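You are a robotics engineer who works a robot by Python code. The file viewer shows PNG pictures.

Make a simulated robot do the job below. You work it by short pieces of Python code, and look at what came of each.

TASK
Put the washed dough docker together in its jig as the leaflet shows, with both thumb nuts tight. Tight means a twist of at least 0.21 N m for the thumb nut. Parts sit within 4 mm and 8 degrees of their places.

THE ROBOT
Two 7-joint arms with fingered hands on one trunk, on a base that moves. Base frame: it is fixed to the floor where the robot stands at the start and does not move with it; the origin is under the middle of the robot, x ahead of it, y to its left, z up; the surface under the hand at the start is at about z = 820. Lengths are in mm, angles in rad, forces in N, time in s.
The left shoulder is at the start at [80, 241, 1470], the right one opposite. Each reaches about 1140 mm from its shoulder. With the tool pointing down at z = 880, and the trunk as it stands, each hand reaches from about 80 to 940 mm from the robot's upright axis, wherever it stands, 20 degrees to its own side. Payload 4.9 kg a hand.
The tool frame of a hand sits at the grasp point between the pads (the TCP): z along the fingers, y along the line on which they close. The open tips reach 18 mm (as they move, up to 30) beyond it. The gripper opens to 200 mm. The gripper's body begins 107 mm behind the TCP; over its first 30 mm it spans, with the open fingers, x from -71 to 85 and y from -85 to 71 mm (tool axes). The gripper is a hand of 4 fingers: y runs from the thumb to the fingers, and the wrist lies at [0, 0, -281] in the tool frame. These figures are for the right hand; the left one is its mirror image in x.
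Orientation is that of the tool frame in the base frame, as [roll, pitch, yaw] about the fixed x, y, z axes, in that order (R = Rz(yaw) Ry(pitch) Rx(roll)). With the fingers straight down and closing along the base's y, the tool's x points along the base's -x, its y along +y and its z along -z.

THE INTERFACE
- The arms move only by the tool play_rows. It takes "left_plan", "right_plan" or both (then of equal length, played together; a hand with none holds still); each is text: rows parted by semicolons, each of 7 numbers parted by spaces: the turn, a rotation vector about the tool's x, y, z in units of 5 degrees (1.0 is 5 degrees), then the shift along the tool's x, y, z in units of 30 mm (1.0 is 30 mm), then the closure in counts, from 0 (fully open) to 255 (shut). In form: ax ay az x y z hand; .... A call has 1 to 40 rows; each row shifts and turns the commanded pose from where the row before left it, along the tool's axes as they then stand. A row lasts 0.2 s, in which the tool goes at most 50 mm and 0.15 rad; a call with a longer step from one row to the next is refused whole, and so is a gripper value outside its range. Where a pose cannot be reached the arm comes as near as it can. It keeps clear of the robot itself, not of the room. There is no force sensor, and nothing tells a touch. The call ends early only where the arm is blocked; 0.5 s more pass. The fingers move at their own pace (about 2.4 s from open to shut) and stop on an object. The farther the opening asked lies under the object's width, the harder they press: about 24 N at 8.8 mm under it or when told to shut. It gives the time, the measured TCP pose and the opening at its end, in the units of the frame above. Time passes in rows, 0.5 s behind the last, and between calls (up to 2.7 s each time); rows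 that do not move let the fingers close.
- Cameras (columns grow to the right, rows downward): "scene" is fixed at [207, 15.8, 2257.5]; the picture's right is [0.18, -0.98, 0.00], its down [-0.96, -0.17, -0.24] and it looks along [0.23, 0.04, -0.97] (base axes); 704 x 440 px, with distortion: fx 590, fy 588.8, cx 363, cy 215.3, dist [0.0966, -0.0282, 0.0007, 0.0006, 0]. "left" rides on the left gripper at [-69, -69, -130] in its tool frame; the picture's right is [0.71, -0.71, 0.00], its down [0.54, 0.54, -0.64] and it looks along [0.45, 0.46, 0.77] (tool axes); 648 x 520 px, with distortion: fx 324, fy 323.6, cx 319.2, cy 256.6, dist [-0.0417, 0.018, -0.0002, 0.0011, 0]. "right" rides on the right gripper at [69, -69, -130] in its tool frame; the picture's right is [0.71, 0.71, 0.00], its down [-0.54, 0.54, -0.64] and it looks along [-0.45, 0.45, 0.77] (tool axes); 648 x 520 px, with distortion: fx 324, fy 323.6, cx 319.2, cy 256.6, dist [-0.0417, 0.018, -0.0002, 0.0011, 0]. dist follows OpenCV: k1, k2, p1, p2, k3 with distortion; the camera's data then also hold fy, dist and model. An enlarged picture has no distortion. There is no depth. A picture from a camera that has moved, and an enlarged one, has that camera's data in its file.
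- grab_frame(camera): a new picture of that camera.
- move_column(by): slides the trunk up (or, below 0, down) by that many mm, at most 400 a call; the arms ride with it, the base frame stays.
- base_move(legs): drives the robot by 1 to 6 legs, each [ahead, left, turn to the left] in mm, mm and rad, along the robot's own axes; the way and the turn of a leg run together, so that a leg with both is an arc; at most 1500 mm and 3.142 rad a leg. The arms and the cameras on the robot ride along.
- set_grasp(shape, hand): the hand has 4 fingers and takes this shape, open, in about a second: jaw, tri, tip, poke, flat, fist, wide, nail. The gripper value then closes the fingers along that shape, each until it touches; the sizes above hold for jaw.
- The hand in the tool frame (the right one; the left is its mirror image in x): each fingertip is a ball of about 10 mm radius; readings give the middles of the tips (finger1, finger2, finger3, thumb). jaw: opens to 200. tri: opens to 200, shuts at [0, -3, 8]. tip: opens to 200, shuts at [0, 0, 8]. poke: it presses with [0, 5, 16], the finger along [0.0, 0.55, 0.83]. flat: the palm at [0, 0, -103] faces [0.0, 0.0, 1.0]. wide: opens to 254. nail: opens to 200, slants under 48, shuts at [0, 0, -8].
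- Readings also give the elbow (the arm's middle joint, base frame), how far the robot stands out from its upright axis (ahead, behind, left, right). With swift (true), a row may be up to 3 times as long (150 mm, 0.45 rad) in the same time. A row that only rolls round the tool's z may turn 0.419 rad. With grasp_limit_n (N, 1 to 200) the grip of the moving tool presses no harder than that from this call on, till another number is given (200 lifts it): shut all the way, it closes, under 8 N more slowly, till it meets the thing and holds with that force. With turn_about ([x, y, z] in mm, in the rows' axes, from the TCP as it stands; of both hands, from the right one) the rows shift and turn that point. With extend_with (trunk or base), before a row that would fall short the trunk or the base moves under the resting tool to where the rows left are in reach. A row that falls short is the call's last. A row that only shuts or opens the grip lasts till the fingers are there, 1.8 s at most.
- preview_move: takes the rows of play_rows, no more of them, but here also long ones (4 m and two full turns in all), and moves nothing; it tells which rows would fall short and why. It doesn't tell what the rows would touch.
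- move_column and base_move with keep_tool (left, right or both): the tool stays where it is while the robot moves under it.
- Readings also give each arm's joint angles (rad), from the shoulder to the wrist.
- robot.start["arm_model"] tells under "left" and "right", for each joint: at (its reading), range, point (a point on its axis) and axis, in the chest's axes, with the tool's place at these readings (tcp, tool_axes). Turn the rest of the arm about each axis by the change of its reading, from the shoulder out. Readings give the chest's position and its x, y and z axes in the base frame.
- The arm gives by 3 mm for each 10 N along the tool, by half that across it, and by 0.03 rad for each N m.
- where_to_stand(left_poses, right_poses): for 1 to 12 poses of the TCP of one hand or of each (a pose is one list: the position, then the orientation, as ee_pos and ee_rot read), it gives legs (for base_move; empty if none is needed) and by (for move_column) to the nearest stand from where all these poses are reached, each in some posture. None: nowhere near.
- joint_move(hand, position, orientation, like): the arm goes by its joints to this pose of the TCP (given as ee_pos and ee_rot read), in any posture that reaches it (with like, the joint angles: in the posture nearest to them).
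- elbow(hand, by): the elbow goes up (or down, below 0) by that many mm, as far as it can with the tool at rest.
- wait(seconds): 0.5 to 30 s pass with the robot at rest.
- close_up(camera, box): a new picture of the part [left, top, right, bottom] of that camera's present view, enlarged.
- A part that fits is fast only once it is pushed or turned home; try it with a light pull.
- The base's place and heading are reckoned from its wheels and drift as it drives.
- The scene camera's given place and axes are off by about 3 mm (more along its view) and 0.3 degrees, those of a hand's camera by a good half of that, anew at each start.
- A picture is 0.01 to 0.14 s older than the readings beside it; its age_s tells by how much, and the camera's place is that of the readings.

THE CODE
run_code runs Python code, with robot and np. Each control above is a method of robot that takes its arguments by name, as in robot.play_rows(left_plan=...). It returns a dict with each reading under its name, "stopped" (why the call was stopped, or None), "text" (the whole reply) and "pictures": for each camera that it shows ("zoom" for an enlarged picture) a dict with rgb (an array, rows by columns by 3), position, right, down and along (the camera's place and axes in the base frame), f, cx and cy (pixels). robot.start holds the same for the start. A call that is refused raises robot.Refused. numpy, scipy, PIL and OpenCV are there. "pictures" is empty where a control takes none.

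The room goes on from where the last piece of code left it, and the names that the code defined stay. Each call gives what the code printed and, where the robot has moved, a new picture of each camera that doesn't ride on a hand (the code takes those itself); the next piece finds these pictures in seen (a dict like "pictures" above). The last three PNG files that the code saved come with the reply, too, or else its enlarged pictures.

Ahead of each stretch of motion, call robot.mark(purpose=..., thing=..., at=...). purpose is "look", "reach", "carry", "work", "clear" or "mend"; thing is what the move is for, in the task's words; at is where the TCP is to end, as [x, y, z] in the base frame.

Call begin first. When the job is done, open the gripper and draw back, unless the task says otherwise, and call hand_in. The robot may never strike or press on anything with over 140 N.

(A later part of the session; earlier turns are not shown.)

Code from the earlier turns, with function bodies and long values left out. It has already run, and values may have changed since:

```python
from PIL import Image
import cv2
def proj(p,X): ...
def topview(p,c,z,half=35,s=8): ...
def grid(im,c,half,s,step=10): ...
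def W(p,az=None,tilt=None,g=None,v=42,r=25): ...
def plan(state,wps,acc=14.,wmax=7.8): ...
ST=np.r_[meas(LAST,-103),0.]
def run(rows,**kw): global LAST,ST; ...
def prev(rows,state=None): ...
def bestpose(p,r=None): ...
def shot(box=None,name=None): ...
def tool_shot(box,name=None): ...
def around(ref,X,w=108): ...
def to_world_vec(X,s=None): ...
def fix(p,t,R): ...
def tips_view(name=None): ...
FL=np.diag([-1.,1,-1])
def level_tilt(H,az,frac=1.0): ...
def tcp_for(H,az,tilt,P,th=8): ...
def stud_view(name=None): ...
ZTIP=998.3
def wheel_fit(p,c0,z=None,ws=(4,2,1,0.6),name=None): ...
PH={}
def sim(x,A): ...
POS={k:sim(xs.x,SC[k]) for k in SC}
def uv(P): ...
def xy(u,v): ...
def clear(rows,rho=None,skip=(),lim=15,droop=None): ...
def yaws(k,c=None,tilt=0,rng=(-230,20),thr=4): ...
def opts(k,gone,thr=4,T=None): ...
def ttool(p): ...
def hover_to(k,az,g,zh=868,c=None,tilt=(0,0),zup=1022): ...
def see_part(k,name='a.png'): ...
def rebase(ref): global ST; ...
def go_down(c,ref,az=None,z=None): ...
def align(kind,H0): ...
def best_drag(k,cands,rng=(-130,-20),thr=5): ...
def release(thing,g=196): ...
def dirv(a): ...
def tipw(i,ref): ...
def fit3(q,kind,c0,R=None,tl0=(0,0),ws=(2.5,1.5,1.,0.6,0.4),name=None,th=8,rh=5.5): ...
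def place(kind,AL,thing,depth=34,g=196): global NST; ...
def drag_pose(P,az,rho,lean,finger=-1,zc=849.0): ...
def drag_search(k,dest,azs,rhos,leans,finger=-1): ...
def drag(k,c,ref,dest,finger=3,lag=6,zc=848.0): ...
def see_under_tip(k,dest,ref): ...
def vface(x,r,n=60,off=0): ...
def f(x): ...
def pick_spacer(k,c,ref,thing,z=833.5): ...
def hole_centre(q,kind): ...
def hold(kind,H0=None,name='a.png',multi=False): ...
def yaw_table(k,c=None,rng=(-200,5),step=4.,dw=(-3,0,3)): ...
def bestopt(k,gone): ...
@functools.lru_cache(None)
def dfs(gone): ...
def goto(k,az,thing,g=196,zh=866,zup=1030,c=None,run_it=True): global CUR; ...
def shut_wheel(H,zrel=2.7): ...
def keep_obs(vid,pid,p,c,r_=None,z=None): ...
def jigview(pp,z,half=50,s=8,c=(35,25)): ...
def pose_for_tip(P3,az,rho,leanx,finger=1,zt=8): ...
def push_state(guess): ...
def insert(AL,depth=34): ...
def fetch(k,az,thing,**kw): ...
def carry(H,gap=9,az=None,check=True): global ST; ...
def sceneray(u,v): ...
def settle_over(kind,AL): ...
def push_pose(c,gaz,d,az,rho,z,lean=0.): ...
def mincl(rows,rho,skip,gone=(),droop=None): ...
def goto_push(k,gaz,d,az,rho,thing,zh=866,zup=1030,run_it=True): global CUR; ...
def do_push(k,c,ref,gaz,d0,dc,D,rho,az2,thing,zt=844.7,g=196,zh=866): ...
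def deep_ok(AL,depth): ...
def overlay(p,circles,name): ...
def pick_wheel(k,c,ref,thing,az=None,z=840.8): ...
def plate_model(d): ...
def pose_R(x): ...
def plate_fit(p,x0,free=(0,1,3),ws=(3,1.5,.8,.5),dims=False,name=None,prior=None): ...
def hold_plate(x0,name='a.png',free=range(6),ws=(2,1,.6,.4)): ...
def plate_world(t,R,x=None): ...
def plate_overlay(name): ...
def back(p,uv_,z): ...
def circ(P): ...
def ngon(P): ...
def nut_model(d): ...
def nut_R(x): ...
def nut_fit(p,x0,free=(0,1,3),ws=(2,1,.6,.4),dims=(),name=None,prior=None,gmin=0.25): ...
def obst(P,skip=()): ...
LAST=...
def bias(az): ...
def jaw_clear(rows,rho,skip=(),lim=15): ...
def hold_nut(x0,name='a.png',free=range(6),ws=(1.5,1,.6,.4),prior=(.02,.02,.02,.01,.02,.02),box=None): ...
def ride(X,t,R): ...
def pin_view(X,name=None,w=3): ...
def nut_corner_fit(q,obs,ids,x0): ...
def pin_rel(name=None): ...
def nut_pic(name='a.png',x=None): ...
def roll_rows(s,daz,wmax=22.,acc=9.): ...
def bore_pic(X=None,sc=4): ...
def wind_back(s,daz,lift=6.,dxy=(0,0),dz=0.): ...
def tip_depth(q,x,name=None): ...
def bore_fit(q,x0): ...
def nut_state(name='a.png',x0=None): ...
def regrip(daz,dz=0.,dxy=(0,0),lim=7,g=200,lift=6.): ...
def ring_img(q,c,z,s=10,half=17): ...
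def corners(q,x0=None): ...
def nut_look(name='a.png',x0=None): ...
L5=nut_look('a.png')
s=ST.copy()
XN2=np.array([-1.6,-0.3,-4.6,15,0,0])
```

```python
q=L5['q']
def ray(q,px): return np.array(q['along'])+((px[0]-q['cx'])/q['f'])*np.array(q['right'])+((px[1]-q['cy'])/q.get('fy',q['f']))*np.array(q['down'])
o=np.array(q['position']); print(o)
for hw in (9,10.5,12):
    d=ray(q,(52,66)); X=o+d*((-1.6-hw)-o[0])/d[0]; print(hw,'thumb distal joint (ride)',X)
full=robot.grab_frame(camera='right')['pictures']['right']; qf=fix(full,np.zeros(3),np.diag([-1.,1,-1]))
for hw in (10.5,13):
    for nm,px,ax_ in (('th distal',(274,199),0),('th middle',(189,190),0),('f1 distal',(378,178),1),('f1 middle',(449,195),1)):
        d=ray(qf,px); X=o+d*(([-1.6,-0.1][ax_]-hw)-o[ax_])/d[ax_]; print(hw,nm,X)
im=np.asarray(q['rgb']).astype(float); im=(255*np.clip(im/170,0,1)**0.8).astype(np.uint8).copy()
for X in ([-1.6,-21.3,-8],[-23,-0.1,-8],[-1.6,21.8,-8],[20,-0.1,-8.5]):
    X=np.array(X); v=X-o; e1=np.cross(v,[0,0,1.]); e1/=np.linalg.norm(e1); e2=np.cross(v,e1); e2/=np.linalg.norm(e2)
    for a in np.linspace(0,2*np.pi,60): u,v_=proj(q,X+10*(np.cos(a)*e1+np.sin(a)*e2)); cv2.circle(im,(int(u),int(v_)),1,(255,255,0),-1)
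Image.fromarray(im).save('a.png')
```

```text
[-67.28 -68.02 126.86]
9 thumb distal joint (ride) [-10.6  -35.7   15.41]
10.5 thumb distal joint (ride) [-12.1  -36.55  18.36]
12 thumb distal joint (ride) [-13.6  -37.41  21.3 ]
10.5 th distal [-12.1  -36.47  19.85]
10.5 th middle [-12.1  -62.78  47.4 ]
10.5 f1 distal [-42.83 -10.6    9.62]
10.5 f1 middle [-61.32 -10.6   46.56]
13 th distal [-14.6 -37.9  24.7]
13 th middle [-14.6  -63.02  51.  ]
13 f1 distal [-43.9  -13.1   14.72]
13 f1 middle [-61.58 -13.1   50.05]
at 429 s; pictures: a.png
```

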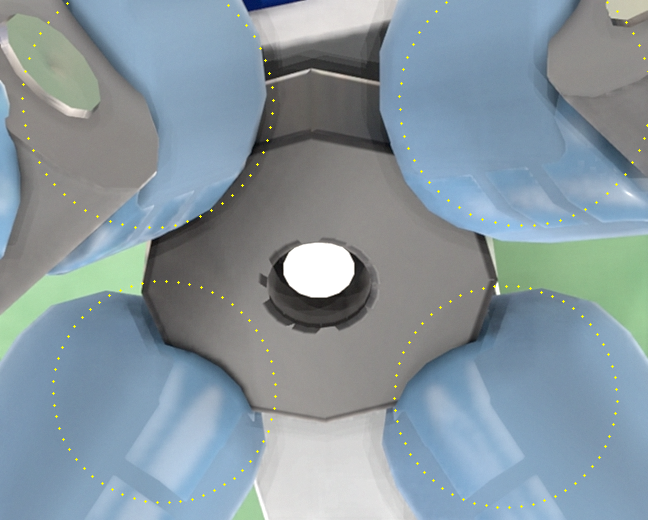

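```python
ZN=847.9; POS.pop('n1',None); POS['n2']=np.array([375.0,-174.3]); CUR='n2'; AXTRUE=np.array([601.6,253.9]); SDTRUE=AXTRUE-np.array([11.45,50.72])
_obst5=obst
def obst(P,skip=()):
    D=_obst5(P,skip); D['nut1']=np.hypot(np.maximum(np.linalg.norm(P[:,:2]-AXTRUE,axis=1)-15,0),np.maximum(abs(P[:,2]-995.1)-5,0)); return D
s=ST.copy(); s[6]=200
for az in (-122.6,-92.6,-62.6):
    c=POS['n2']; e=(c-ST[:2])/np.linalg.norm(c-ST[:2])
    wps=[W(np.r_[ST[:2],1042],v=20,r=18),W(np.r_[ST[:2]+e*130,1035],az=ST[3]+0.25*(az-ST[3]),v=42,r=60),W(np.r_[c,935],az=az,v=44,r=35),W(np.r_[c,885],v=24,r=5),W(np.r_[c,859],v=10)]
    rows=plan(s,wps,acc=10); print(az,len(rows),jaw_clear(rows,31,('n2',),15),prev(np.r_[[s],rows]))
```

```text
-122.6 19 {'stud': (11.8, 'th', 0), 'plate': (10.3, 'th', 0), 'nut1': (5.9, 'f1', 0)} right hand would fall short: row 15 (row 15: joint 4 at its end (1 is at the shoulder); short by 26.0 mm and 0.035 rad; another posture of the arm reaches the last pose; with extend_with the robot looks for a place from which the rows are in reach)
-92.6 19 {'stud': (11.8, 'th', 0), 'plate': (10.3, 'th', 0), 'nut1': (5.9, 'f1', 0)} right hand would fall short: row 15 (row 15: joint 4 at its end (1 is at the shoulder); short by 26.0 mm and 0.07 rad; another posture of the arm reaches the last pose; with extend_with the robot looks for a place from which the rows are in reach)
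-62.6 21 {'stud': (11.7, 'th', 0), 'plate': (10.2, 'th', 0), 'nut1': (5.9, 'f1', 0)} right hand would fall short: row 16 (row 16: joint 4 at its end (1 is at the shoulder); short by 11.0 mm and 0.035 rad; another posture of the arm reaches the last pose; with extend_with the robot looks for a place from which the rows are in reach)
at 429 s; pictures: scene
```

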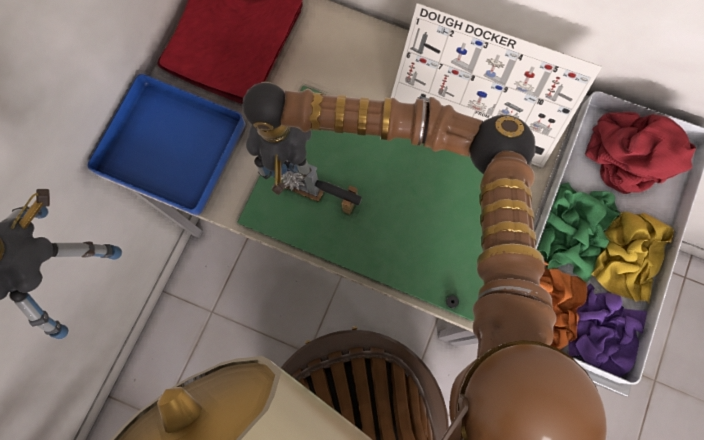

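```python
for az in (-122.6,-92.6,-62.6):
  for zh in (886,878):
    wps=[W(np.r_[ST[:2],1042],v=20,r=18),W(np.r_[ST[:2]+e*130,1035],az=ST[3]+0.25*(az-ST[3]),v=42,r=70),W(np.r_[c-e*70,zh+14],az=ST[3]+0.92*(az-ST[3]),v=44,r=35),W(np.r_[c,zh],az=az,v=22,r=8),W(np.r_[c,859],v=8)]
    rows=plan(s,wps,acc=10); print(az,zh,len(rows),jaw_clear(rows[2:],31,('n1',),15),prev(np.r_[[s],rows]))
```

```text
-122.6 886 20 {'n2': (5.7, 'f1', 17)} every row is in reach
-122.6 878 19 {'n2': (5.7, 'f1', 16)} every row is in reach
-92.6 886 20 {'n2': (5.7, 'f1', 17)} every row is in reach
-92.6 878 19 {'n2': (5.7, 'f1', 16)} every row is in reach
-62.6 886 22 {'n2': (5.7, 'f1', 19)} every row is in reach
-62.6 878 21 {'n2': (5.7, 'f1', 18)} every row is in reach
at 429 s; pictures: scene
```

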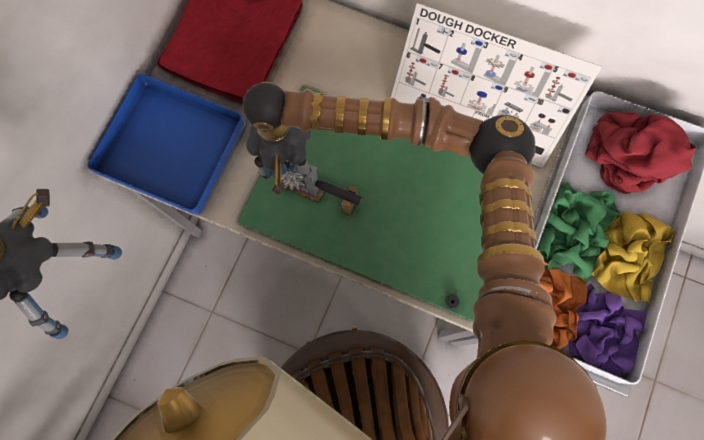

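```python
robot.mark(purpose='clear',thing='first thumb nut',at=[603,254,1040])
s=ST.copy(); s[6]=198
run([s]); L9=nut_look('c.png',XN2); NUT1REF=shot([266,186,374,273]); FULL1=shot()
az=-92.6; zh=888
wps=[W(np.r_[ST[:2],1042],v=20,r=18),W(np.r_[ST[:2]+e*130,1035],az=ST[3]+0.25*(az-ST[3]),v=42,r=70),W(np.r_[c-e*70,zh+14],az=ST[3]+0.92*(az-ST[3]),v=44,r=35),W(np.r_[c,zh],az=az,v=22,r=8),W(np.r_[c,868],v=8)]
rows=plan(ST,wps,acc=10); pv=prev(rows); print(jaw_clear(rows[2:],32,(),15),pv)
if 'every row' in pv:
    robot.mark(purpose='reach',thing='second thumb nut',at=np.r_[c,854].tolist())
    run(rows); ref=shot(name='b.png'); g0=ride(np.r_[POS['n2']+bias(az),ZN],ref['t'],ref['R']); print(g0,ref['t'])
    HN=hold_nut([*g0,(PH['n2']-(ST[3]+135))%30,0,0],free=(0,1,2,3),ws=(2.5,1.5,1,.6,.4),box=[260,150,380,246])
```

```text
t=430.7 rows=1 cmd [ 603.26  254.13 1006.1  -168.4     0.      0.    198.  ] err [-1.56 -0.63  0.6   0.25 -0.42  0.09] gap 45.5
  tips [[31.8, -0.8, 8.1], [1.9, 30.8, 7.9], [-31.2, 1.3, 7.7], [0.4, -31.6, 8.0]] q [0.522, 1.173, -1.606, 1.712, 1.162, -1.593, 0.661]
phase in hand 19.9 [-2.41 -1.61] 29.43 az -168.15 az err 0.25 world phase 16.7 depth (np.float64(1.9), np.float64(153.4)) q7 0.661
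{'n2': (9.4, 'f1', 16)} every row is in reach
t=435.6 rows=19 cmd [ 375.  -174.3  868.   -92.6    0.     0.   198. ] err [ 2.7  -1.6  -1.2   0.15 -0.02 -0.06] gap 45.5
  tips [[31.8, -0.8, 8.1], [-0.2, 32.7, 8.2], [-32.0, -0.7, 8.3], [0.0, -32.8, 8.6]] q [1.695, 1.248, -2.564, 2.433, 0.569, -1.288, -0.787]
[ -2.31   1.68 -19.19] [ 377.17 -175.33  867.1 ]
nut in hand [ -2.93   1.63 -18.07  14.21   0.     0.  ] 0.065 142
at 436 s; pictures: scene, c.png, b.png, a.png
```

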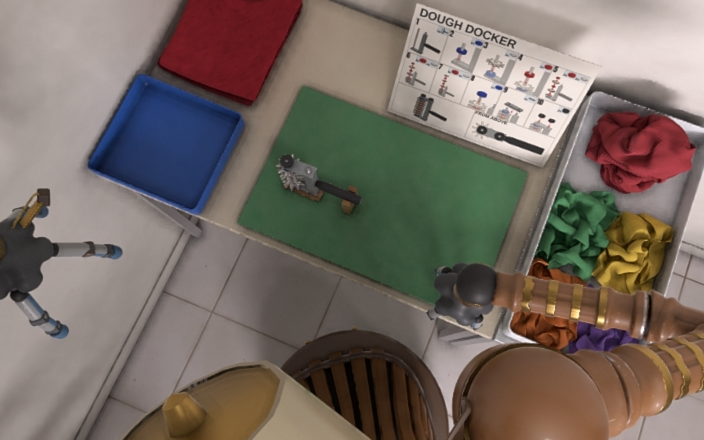

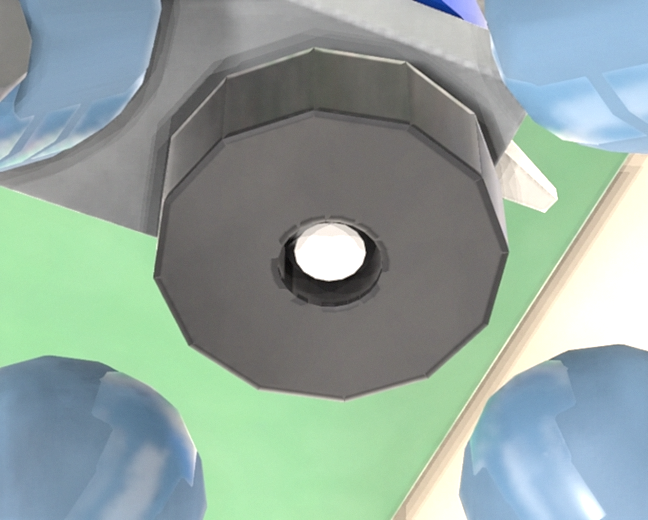

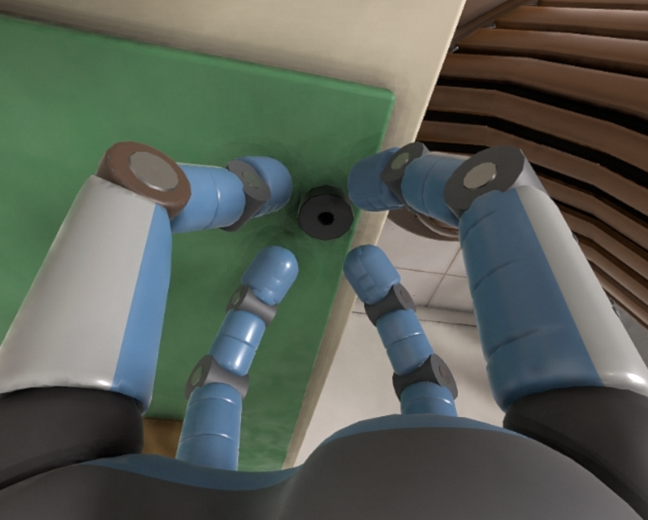

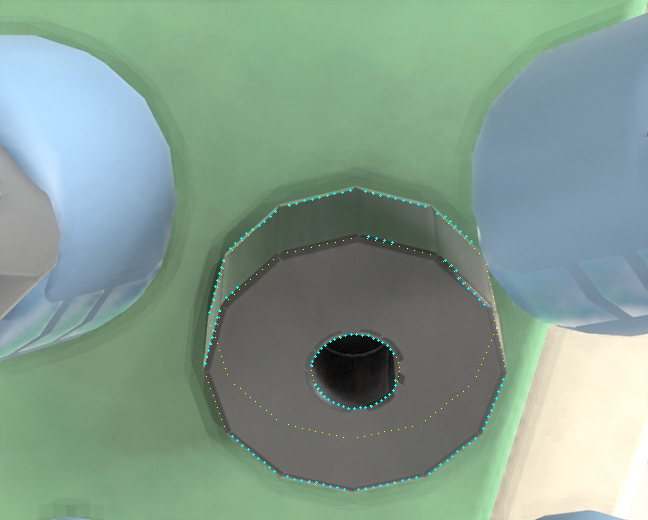

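```python
x1,d,e_,n_=nut_fit(L9['q'],[-2.4,-1.6,-5,19.9,0,0],free=(0,1,2,3),ws=(1,.6,.4),prior=(.02,.02,.02,.01,1,1)); print('first nut, seated',x1,e_,n_,NUT1REF['t'])
tg=ST[:3]+to_world_vec([-1.4,1.7,-11.8])
r1=plan(ST,[W(tg+[0,0,5],v=5,r=2),W(tg,v=3)]); run(r1)
HN=hold_nut([-1.5,-0.1,-6.2,14.2,0,0],'b.png',free=(0,1,2,3),ws=(2.5,1.5,1,.6,.4),box=[260,170,380,266]); print(HN['t'])
```

```text
first nut, seated [-2.15 -1.23 -5.16 19.9   0.    0.  ] 0.05569440906765229 171 [ 602.42  253.88 1006.16]
t=436.8 rows=4 cmd [ 372.82 -173.99  856.2   -92.6     0.      0.    198.  ] err [ 1.58 -1.71 -2.1   0.15 -0.06 -0.1 ] gap 45.5
  tips [[31.8, -0.8, 8.1], [-0.2, 32.7, 8.2], [-32.0, -0.7, 8.3], [0.0, -32.8, 8.6]] q [1.854, 1.14, -2.559, 2.41, 0.534, -1.368, -0.951]
nut in hand [-1.35 -1.56 -4.54 15.12  0.    0.  ] 0.071 150
[ 374.55 -175.42  854.44]
at 437 s; pictures: scene, b.png
```

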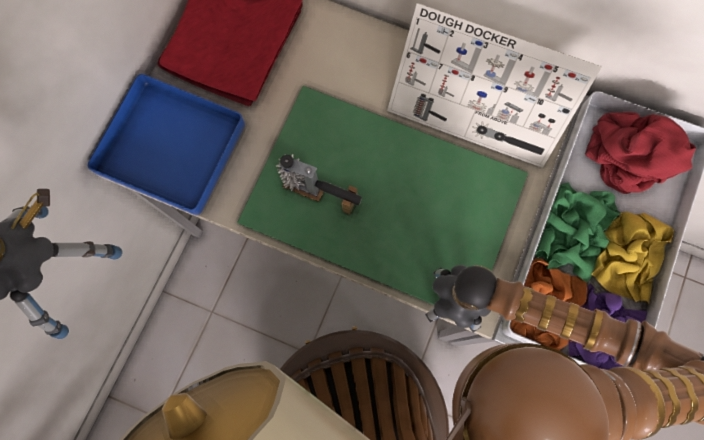

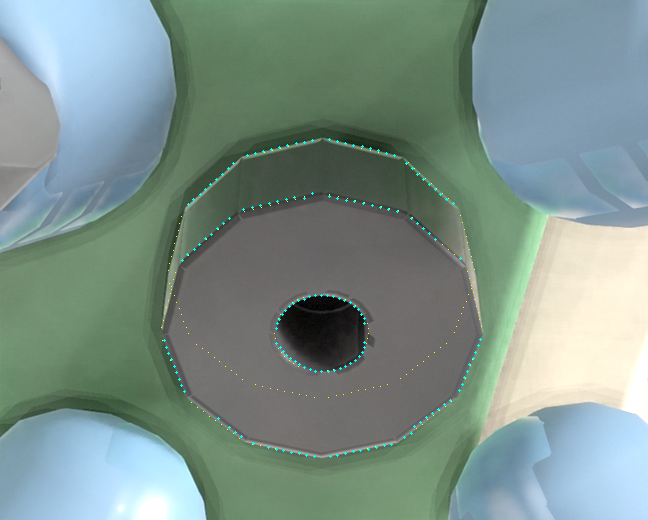

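```python
s1=ST.copy(); s1[:3]+=to_world_vec([0.3,-0.7,1.4]); s2=s1.copy(); s2[6]=255
run([s1,s2],grasp_limit_n=7)
HN0=hold_nut([-1.5,-0.3,-5.5,15,0,0],'b.png',ws=(1.5,1,.6,.4),box=[260,170,380,266])
robot.mark(purpose='carry',thing='second thumb nut onto the stud',at=[590,203,1012])
run([ST+np.r_[0,0,dz,0,0,0,0] for dz in (4,11,18)])
HN=hold_nut(HN0['x'],'a.png',ws=(1.5,1,.6,.4),box=[260,170,380,266]); print(HN['t'])
```

```text
t=438.6 rows=2 cmd [ 373.51 -174.3   857.6   -92.6     0.      0.    255.  ] err [ 0.89 -1.4  -3.6   0.15 -0.02 -0.06] gap 24.7
  tips [[22.0, 0.8, 8.2], [1.0, 19.7, 8.1], [-21.5, 0.6, 8.9], [-0.1, -23.2, 7.8]] q [1.834, 1.15, -2.562, 2.409, 0.536, -1.358, -0.932]
nut in hand [-2.94 -3.02 -3.05 20.78  2.38 -0.6 ] 0.054 87
t=439.7 rows=3 cmd [ 373.51 -174.3   875.6   -92.6     0.      0.    255.  ] err [ 1.29 -0.4  -2.8   0.15 -0.06 -0.1 ] gap 24.5
  tips [[22.0, 0.8, 8.2], [0.2, 20.3, 8.3], [-21.5, 0.6, 8.9], [0.0, -22.1, 7.9]] q [1.745, 1.225, -2.55, 2.454, 0.569, -1.332, -0.831]
nut in hand [-1.89 -2.05 -4.98 19.04  1.43  0.14] 0.035 79
[ 375.31 -174.66  872.48]
at 440 s; pictures: scene, b.png, a.png
```

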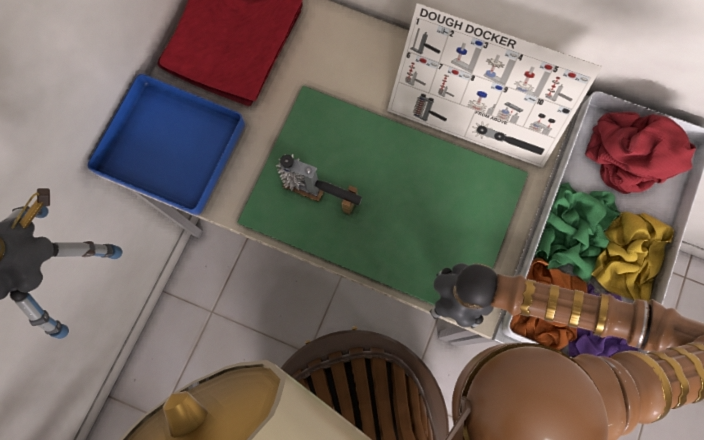

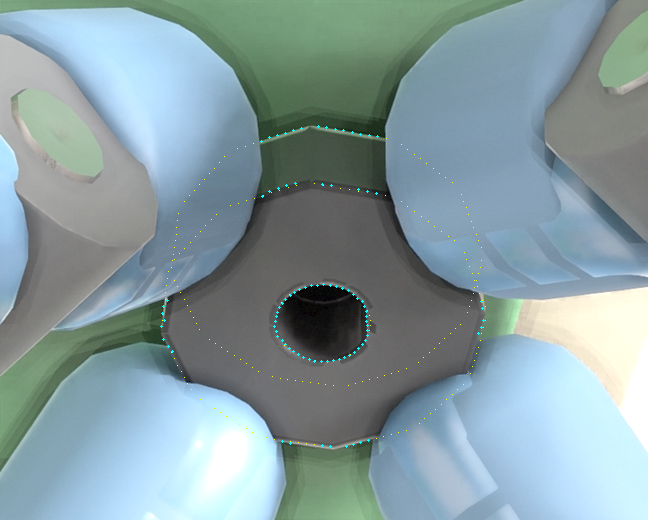

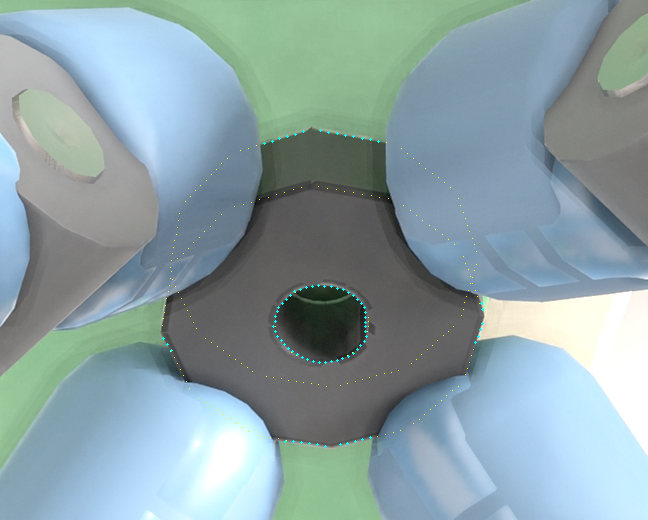

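```python
ST[:3]=HN['t']; p0=ST[:3].copy(); AZ0=5.; tg=np.r_[SDTRUE+[0.8,0],ZTIP+30+20.5]; e=(tg[:2]-p0[:2])/np.linalg.norm(tg[:2]-p0[:2])
wps=[W(np.r_[p0[:2]+e*8,888],v=10,r=6),W(np.r_[p0[:2]+e*80,912],az=ST[3]+0.15*(AZ0-ST[3]),v=26,r=30),W(np.r_[tg[:2]-e*140,1062],az=ST[3]+0.7*(AZ0-ST[3]),v=38,r=70),W(np.r_[tg[:2],tg[2]+14],az=AZ0,v=34,r=10),W(tg,v=9)]
rows=plan(ST,wps,acc=9); cl=jaw_clear(rows,22,('n2',),20); pv=prev(rows); print(len(rows),cl,pv)
if min([v[0] for v in cl.values()]+[9])>=8 and 'every row' in pv:
    run(rows); c_,r_,ref=pin_view(SDTRUE+bias(AZ0),'b.png'); print(c_,r_,ref['t'],'pin in ride frame',ride(np.r_[c_,ZTIP],ref['t'],ref['R']))
    q=tool_shot([266,180,374,267]); im=np.asarray(q['rgb']).astype(float); Image.fromarray((255*np.clip(im/170,0,1)**0.8).astype(np.uint8)).resize((1296,1040),Image.BICUBIC).save('a.png')
    HN=hold_nut(HN['x'],'c.png',ws=(.8,.6,.4),box=[260,170,380,266])
```

```text
19 {} every row is in reach
t=444.5 rows=19 cmd [ 590.95  203.18 1048.8     5.      0.      0.    255.  ] err [-2.85  0.82  3.6   0.18  0.07 -0.18] gap 24.5
  tips [[22.0, 0.8, 8.2], [1.5, 20.4, 7.5], [-19.6, 0.2, 7.6], [0.0, -22.1, 7.9]] q [0.614, 1.44, -1.766, 1.894, 1.379, -1.422, -2.253]
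[591.17 202.7 ] 2.9652766060807823 [ 587.64  203.92 1052.26] pin in ride frame [ -3.64  -1.21 -53.95]
nut in hand [-2.22 -2.34 -4.75 19.32  0.76 -0.16] 0.029 76
at 445 s; pictures: scene, b.png, a.png, c.png
```

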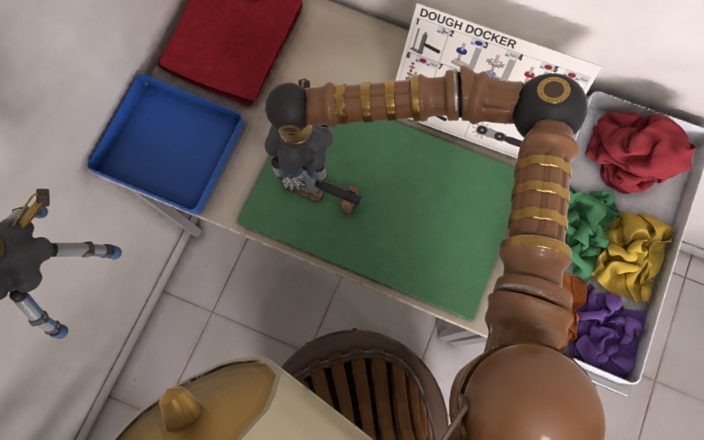

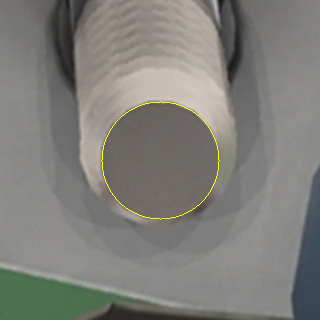

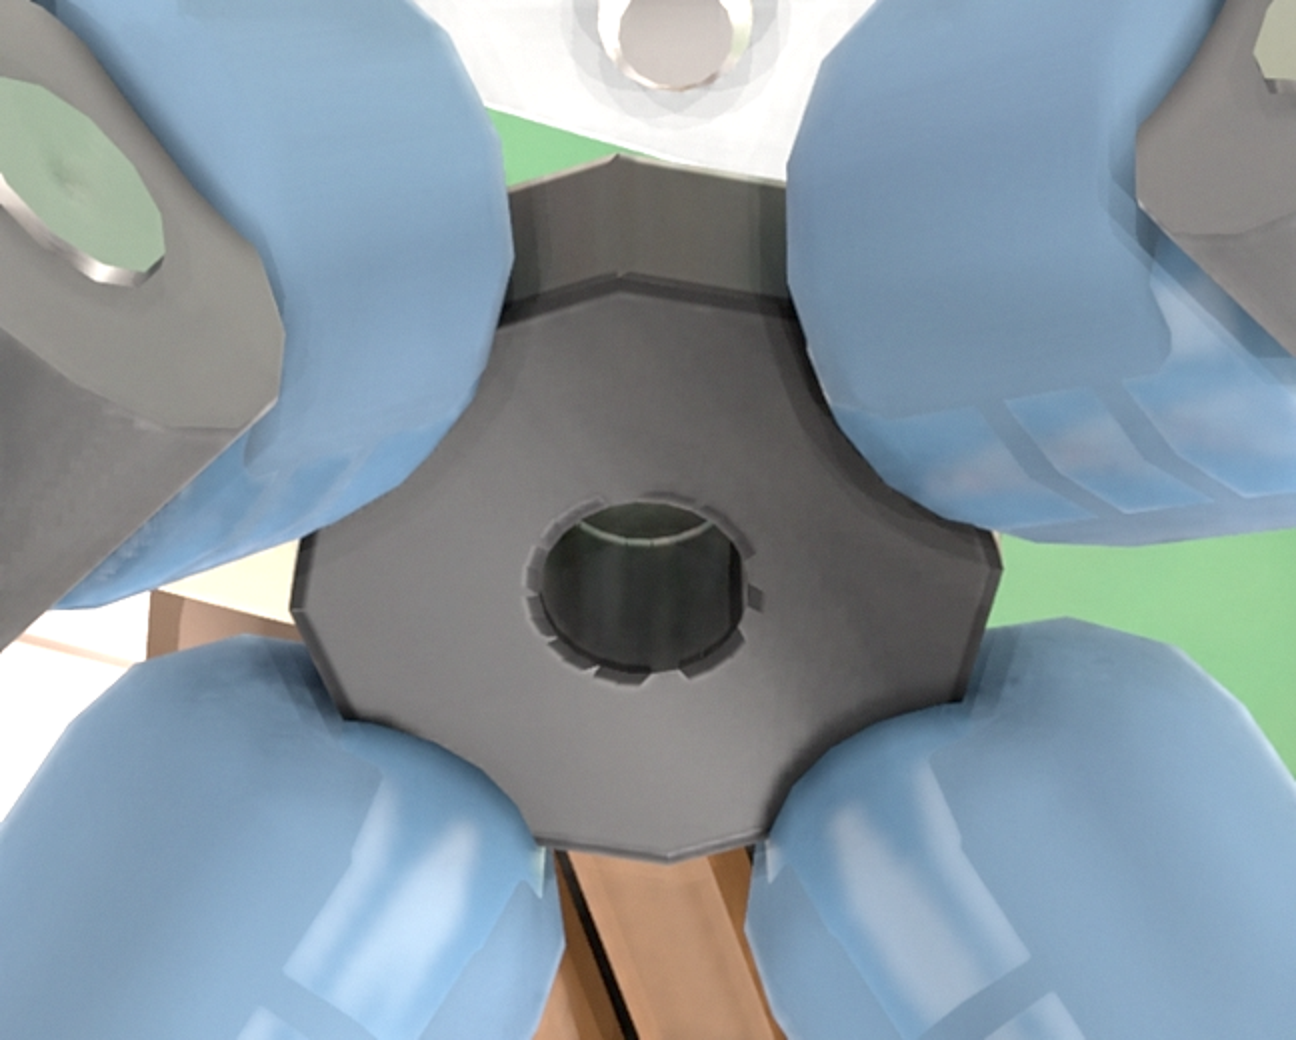

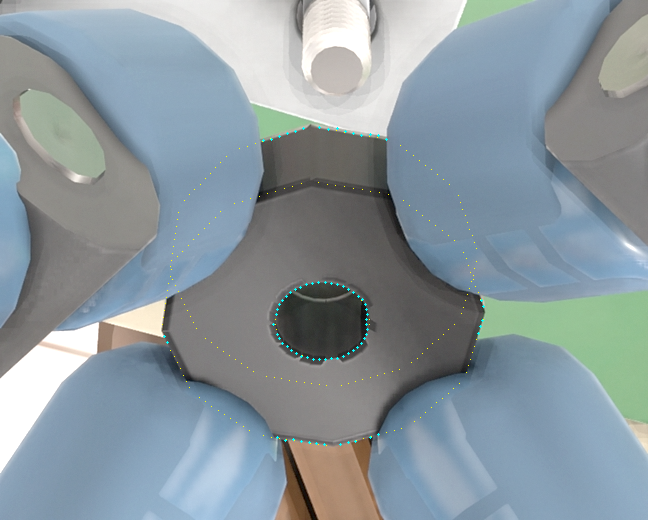

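```python
obs=(np.array([(620,274),(617,154),(291,610),(1003,568),(672,863)],float)-0.5)/2
XN,res=nut_corner_fit(q,obs,[(7,0),(7,1),(10,0),(4,0),(1,0)],[-2.2,-2.3,-4.8,19.3,0,0]); print(XN,res)
XN=0.5*(XN+HN['x']); SDS=c_.copy(); cc_=SDS+10*dirv(AZ0)
PV0=shot(around(ref,np.r_[cc_,985.7],w=130)); PT0=topview(PV0,cc_,985.7,20,10)
under=ref['t']+ref['R']@FL@(XN[:3]+nut_R(XN)@[0,0,-15.5]); miss=under[:2]-SDS; gap=under[2]-ZTIP; print(XN,miss,gap)
tg=ST[:3]-np.r_[miss,gap-4.5]
run(plan(ST,[W(tg+[0,0,9],v=12,r=4),W(tg,v=4)]))
ref=shot(); under=ref['t']+ref['R']@FL@(XN[:3]+nut_R(XN)@[0,0,-15.5]); print('miss',under[:2]-SDS,'gap',under[2]-ZTIP,ref['t'])
p=shot(around(ref,np.r_[cc_,985.7],w=130)); PT1=topview(p,cc_,985.7,20,10)
Image.fromarray(np.hstack([grid(PT0,cc_,20,10,5),grid(PT1,cc_,20,10,5)])).save('b.png')
```

```text
[-2.31 -2.26 -4.93 19.2   0.07  0.1 ] [-0.74  0.63  0.95  0.94 -0.45 -0.46  0.99 -1.53 -0.77  0.39]
[-2.27 -2.3  -4.84 19.26  0.41 -0.03] [-0.25  1.53] 33.62008285660227
t=445.8 rows=4 cmd [ 591.2   201.65 1019.68    5.      0.      0.    255.  ] err [-2.2   0.85  4.22  0.18  0.12 -0.22] gap 24.5
  tips [[22.0, 0.8, 8.2], [1.5, 20.4, 7.5], [-19.6, 0.2, 7.6], [0.0, -22.1, 7.9]] q [0.614, 1.403, -1.799, 1.869, 1.339, -1.4, -2.267]
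miss [1.71 0.01] gap 5.237036077105699 [ 589.63  202.41 1023.88]
at 446 s; pictures: scene, b.png
```

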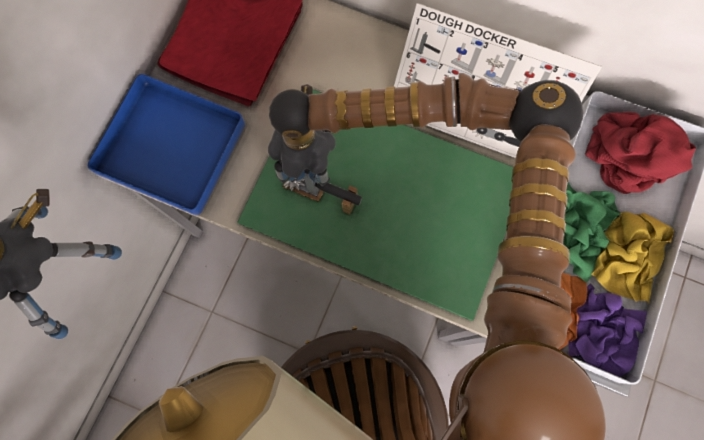

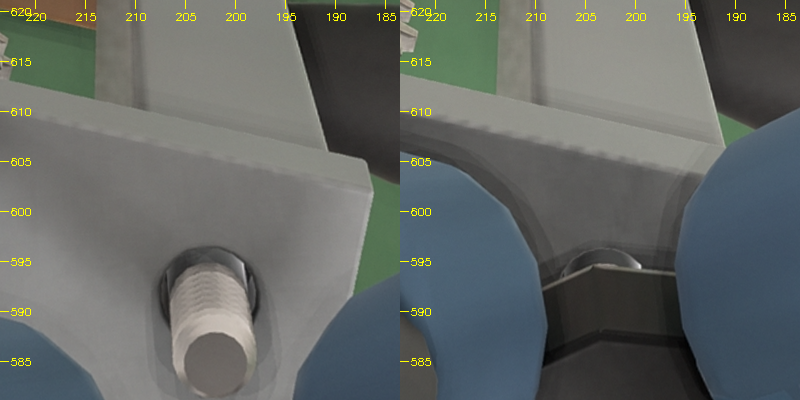

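```python
run(plan(ST,[W(ST[:3]+[-1.9,0.6,-3.2],v=3)]))
ref=shot(); under=ref['t']+ref['R']@FL@(XN[:3]+nut_R(XN)@[0,0,-15.5]); print('miss',under[:2]-SDS,'gap',under[2]-ZTIP,ref['t'])
p=shot(around(ref,np.r_[cc_,985.7],w=130)); PT2=topview(p,cc_,985.7,20,10)
Image.fromarray(np.hstack([grid(PT0,cc_,20,10,5),grid(PT2,cc_,20,10,5)])).save('b.png')
```

```text
t=446.6 rows=2 cmd [ 589.3   202.25 1016.48    5.      0.      0.    255.  ] err [-2.7   0.85  3.72  0.18  0.07 -0.18] gap 24.5
  tips [[22.0, 0.8, 8.2], [1.5, 20.4, 7.5], [-19.6, 0.2, 7.6], [0.0, -22.1, 7.9]] q [0.614, 1.398, -1.805, 1.871, 1.33, -1.396, -2.262]
miss [-1.21  0.68] gap 1.6638864598605778 [ 586.67  203.1  1020.3 ]
at 447 s; pictures: scene, b.png
```

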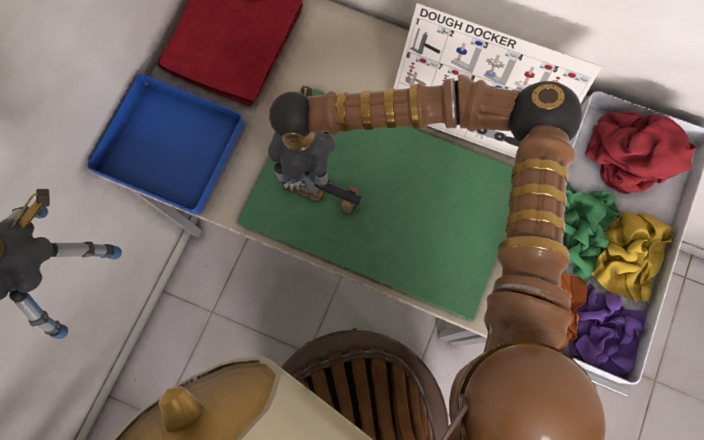

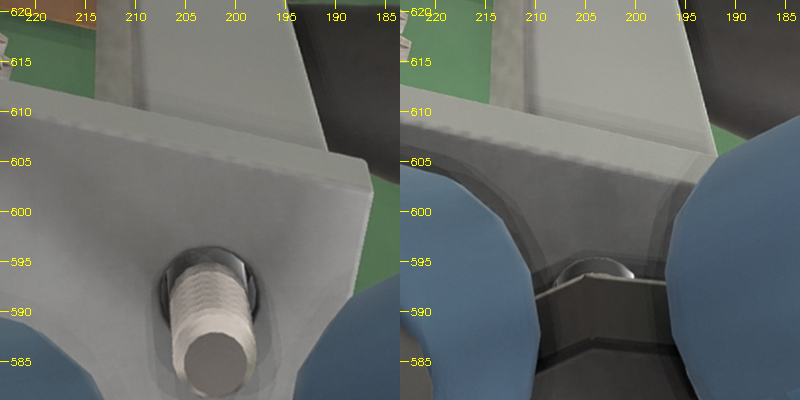

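```python
p1=ST[:3]+[0,0.5,0]
run(plan(ST,[W(p1+[0,0,-1.2],v=2,r=0.5),W(p1+[0,0,-10.2],v=2.4)]))
ref=shot(name='b.png'); print(ref['t']); L10=nut_look('a.png',XN)
HN=hold_nut(XN,'c.png',ws=(.8,.6,.4),box=[260,170,380,266])
s=ST.copy(); s[:3]=ref['t']; print(jaw_clear(roll_rows(s,-300,wmax=8),21.5,('n2',),8))
```

```text
t=448.0 rows=5 cmd [ 589.3   202.75 1006.28    5.      0.      0.    255.  ] err [-2.9   0.95  4.72  0.18  0.   -0.27] gap 24.5
  tips [[22.0, 0.8, 8.2], [0.3, 20.4, 7.4], [-19.6, 0.2, 7.6], [0.0, -22.1, 7.9]] q [0.613, 1.388, -1.815, 1.862, 1.318, -1.389, -2.265]
[ 587.41  202.82 1011.41]
phase in hand 19.0 [-2.18 -2.28] 30.23 az 5.18 az err 0.18 world phase 9.2 depth (np.float64(7.2), np.float64(30.3)) q7 -2.265
nut in hand [-3.05 -3.26 -2.76 19.22  0.98  0.22] 0.04 78
{'stud': (6.4, 'f2', 32), 'plate': (7.7, 'th', 0), 'nut1': (1.9, 'f1', 30)}
at 448 s; pictures: scene, b.png, a.png, c.png
```

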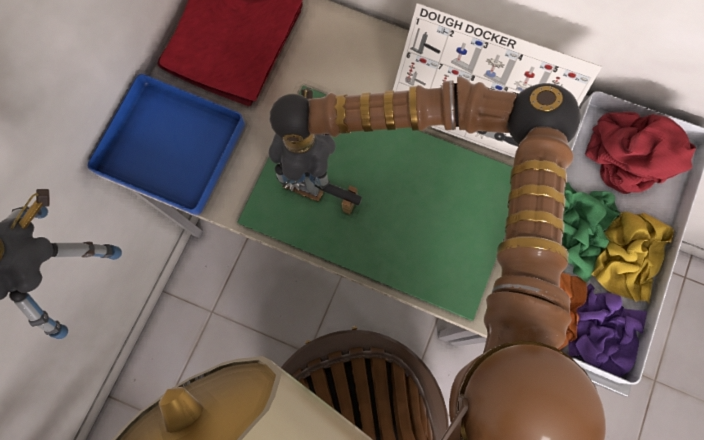

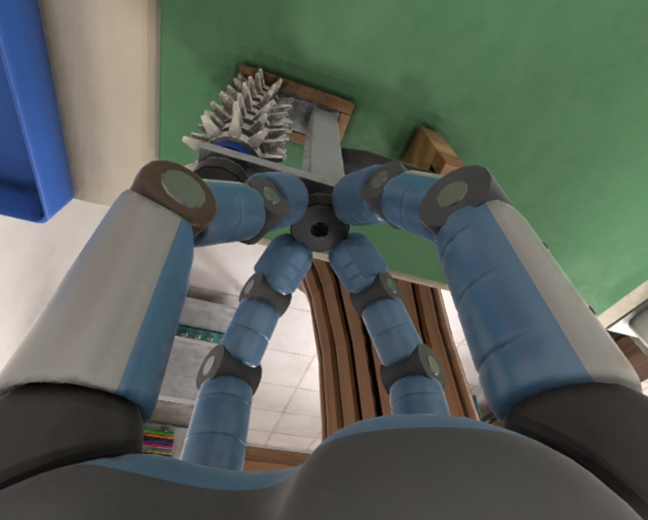

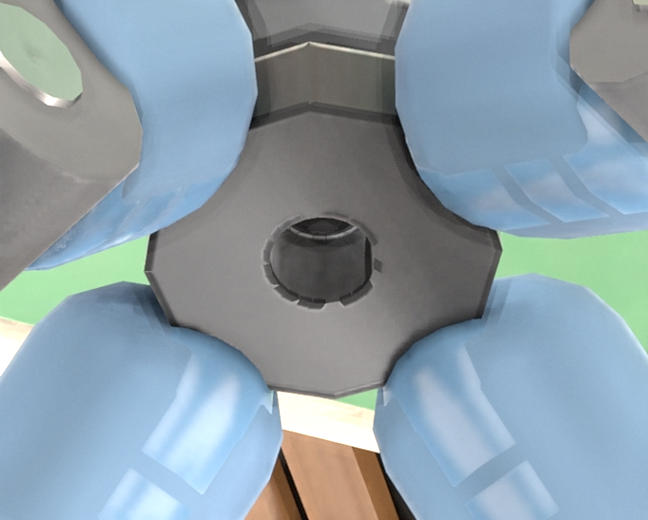

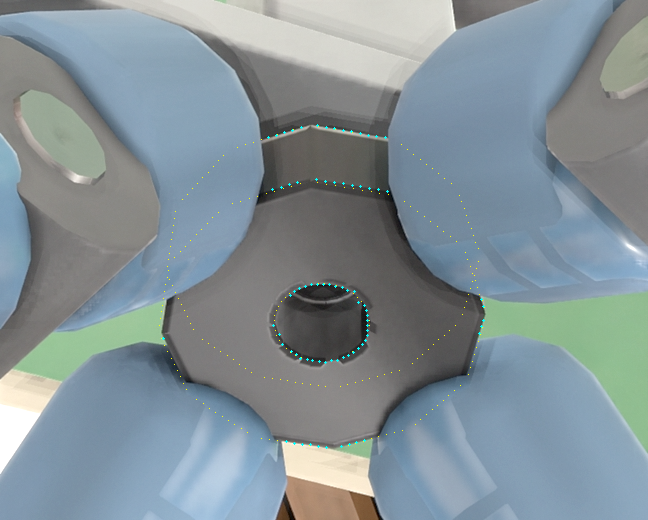

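```python
robot.mark(purpose='work',thing='second thumb nut, screwed down',at=[590,203,1012])
s=ST.copy(); r1=[]
for da,f in ((-4,0),(-12.4,0),(-20.8,0),(-29.2,0.1),(-37.6,0.4),(-46,0.75),(-54.4,1)): r1.append(s+np.r_[2.2*f,0.2*f,0.6*f,da,0,0,0])
st=np.array([14,20]+[22]*8+[19,13,6]); st=st*(302-54.4)/st.sum(); r2=np.repeat(r1[-1][None],len(st),0); r2[:,3]-=np.cumsum(st)
rows=np.r_[r1,r2]; print(st.max(),prev(rows))
run(rows); ref=shot(name='b.png'); print(ref['t']); L11=nut_look('a.png',XN)
```

```text
21.96451612903226 every row is in reach
t=452.4 rows=20 cmd [ 591.5   202.95 1006.88 -297.      0.      0.    255.  ] err [-3.7  -0.35  4.32 -0.18 -0.01 -0.16] gap 24.0
  tips [[22.0, 0.8, 8.2], [0.1, 21.6, 9.2], [-19.7, 0.5, 7.9], [0.0, -22.1, 7.9]] q [0.597, 0.77, -1.283, 1.855, 0.808, -1.967, 2.691]
[ 587.92  201.95 1011.18]
phase in hand 21.1 [-2.31 -1.64] 30.01 az -297.18 az err -0.18 world phase 8.9 depth (np.float64(7.35), np.float64(2.8)) q7 2.691
at 452 s; pictures: scene, b.png, a.png
```

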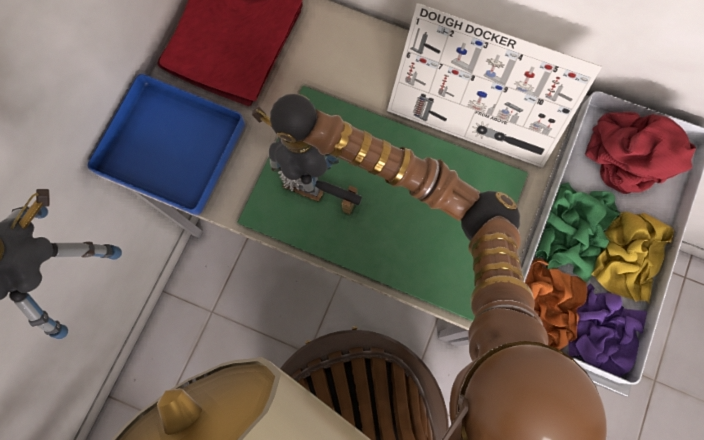

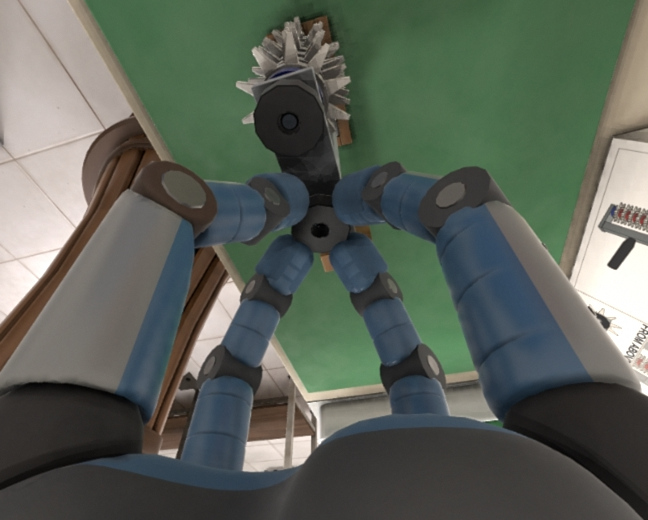

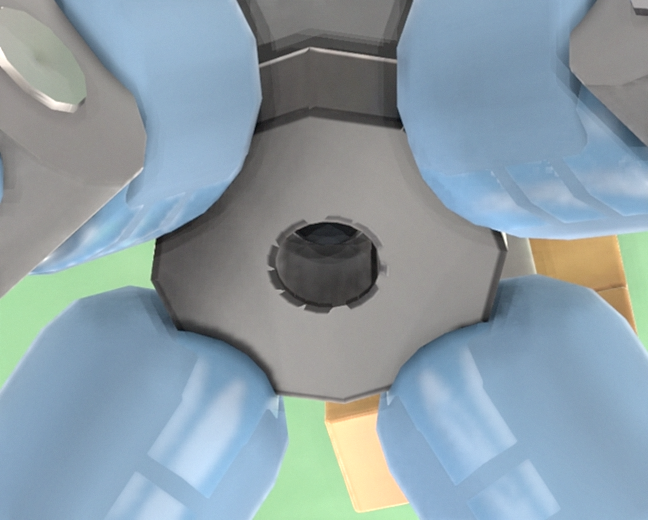

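```python
def bore_crop(L,z=None):
    q=L['q']; im=np.asarray(q['rgb']).astype(float); u,v=proj(q,np.r_[L['c'],XN[2]]); u,v=int(u),int(v)
    cr=cv2.GaussianBlur(im[v-70:v+70,u-80:u+80],(0,0),0.8); cr=255*np.clip(cr/75,0,1)**0.8
    return np.asarray(Image.fromarray(cr.astype(np.uint8)).resize((480,420),Image.BICUBIC))
Image.fromarray(np.hstack([bore_crop(L10),bore_crop(L11)])).save('a.png')
def nut1_view(name='b.png'):
    ref=shot(); c=AXTRUE+bias(ST[3]); p=shot(around(ref,np.r_[c,1000.5],w=130)); best=None
    for ph in (2,9,16.7,24):
        try: r=nut_fit(p,[*c,1001,ph,0,0],free=(0,1,2,3),ws=(2,1.2,.6,.4),prior=(.02,.02,.05,.002,1,1),gmin=0.15)
        except Exception: continue
        if best is None or r[3]>best[3]: best=r
    x=best[0]; t1=ring_img(p,x[:2],x[2],s=12,half=18)
    r=nut_fit(NUT1REF,[*(AXTRUE+bias(-168)),1001,16.7,0,0],free=(0,1,2,3),ws=(2,1.2,.6,.4),prior=(.02,.02,.05,.002,1,1),gmin=0.15); x0=r[0]
    Image.fromarray(np.hstack([ring_img(NUT1REF,x0[:2],x0[2],s=12,half=18),t1])).save(name); print('first nut now',x[:4],best[3],'then',x0[:4],r[3]); return x
x=nut1_view()
```

```text
first nut now [ 600.85  254.89 1001.46   17.34] 160 then [ 599.94  253.99 1001.06   16.63] 169
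at 452 s; pictures: a.png, b.png
```

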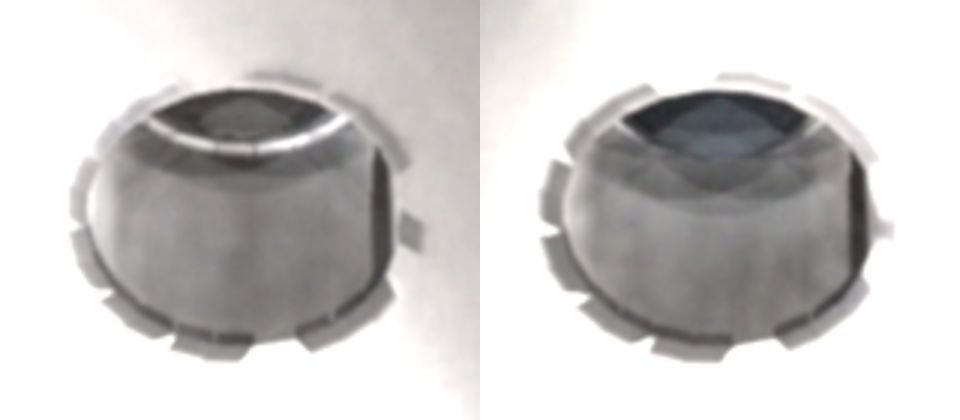

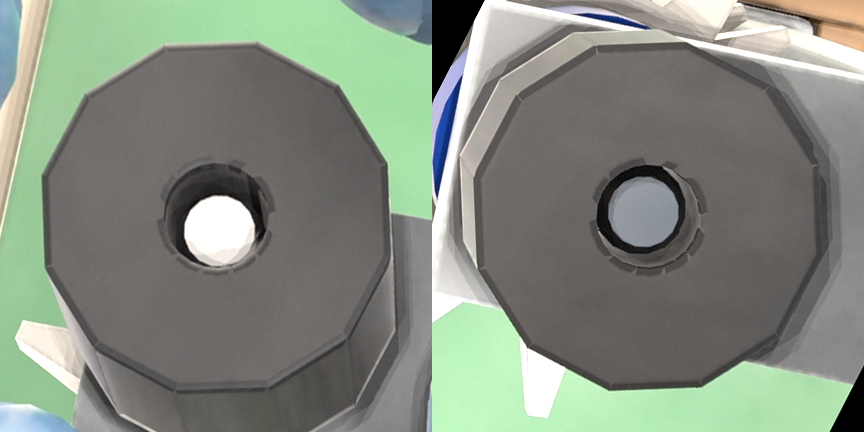

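```python
def free_nut(z,name=None,ph0=21):
    q=tool_shot([256,160,384,263]); best=None
    for dx,dy in ((0,0),(2,0),(-2,0),(0,2),(0,-2)):
        try: r=nut_fit(q,[-1.5+dx,-0.8+dy,z,ph0,0,0],free=(0,1,2,3),ws=(1.5,1,.6,.4),prior=(.01,.01,.25,.002,1,1),gmin=0.15)
        except Exception: continue
        if best is None or r[3]>best[3]: best=r
    if name: nut_fit(q,best[0],ws=(.4,),name=name,gmin=0.15)
    x=best[0]; t,R=bestpose(q['raw']); off=to_world_vec([x[0]+1.45,x[1]+0.6,0])[:2]
    print('nut in hand',x[:4],best[3],'top z',round(t[2]+x[2],1),'move hand by',off,'tcp',t); return x,off
s=ST.copy(); s[6]=202; run([s]); xa,offa=free_nut(-6.1,'b.png')
r1=wind_back(ST,300,lift=10.5); print(prev(r1)); run(r1); xb,offb=free_nut(-6.1,'a.png')
```

```text
t=453.6 rows=1 cmd [ 591.5   202.95 1006.88 -297.      0.      0.    202.  ] err [-4.   -0.55  3.72  0.33 -0.08 -0.12] gap 42.4
  tips [[30.2, 0.3, 7.3], [-0.2, 31.1, 8.8], [-30.2, 0.3, 8.2], [-0.1, -30.8, 8.0]] q [0.597, 0.77, -1.283, 1.855, 0.808, -1.967, 2.684]
nut in hand [-3.25 -1.54 -3.18 20.22] 179 top z 1007.5 move hand by [1.42 1.45] tcp [ 587.51  203.15 1010.68]
every row is in reach
t=457.6 rows=17 cmd [ 591.5   202.95 1006.88    3.      0.      0.    202.  ] err [-2.5  -0.75  4.42  0.46 -0.05 -0.23] gap 42.6
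  tips [[31.7, 0.9, 7.9], [-0.2, 31.1, 8.8], [-30.2, 0.3, 8.2], [-0.1, -30.8, 8.0]] q [0.59, 1.461, -1.878, 1.857, 1.367, -1.306, -2.215]
nut in hand [-1.85 -2.03 -3.15 20.16] 184 top z 1007.0 move hand by [1.25 0.79] tcp [ 589.4   202.6  1010.16]
at 458 s; pictures: scene, b.png, a.png
```

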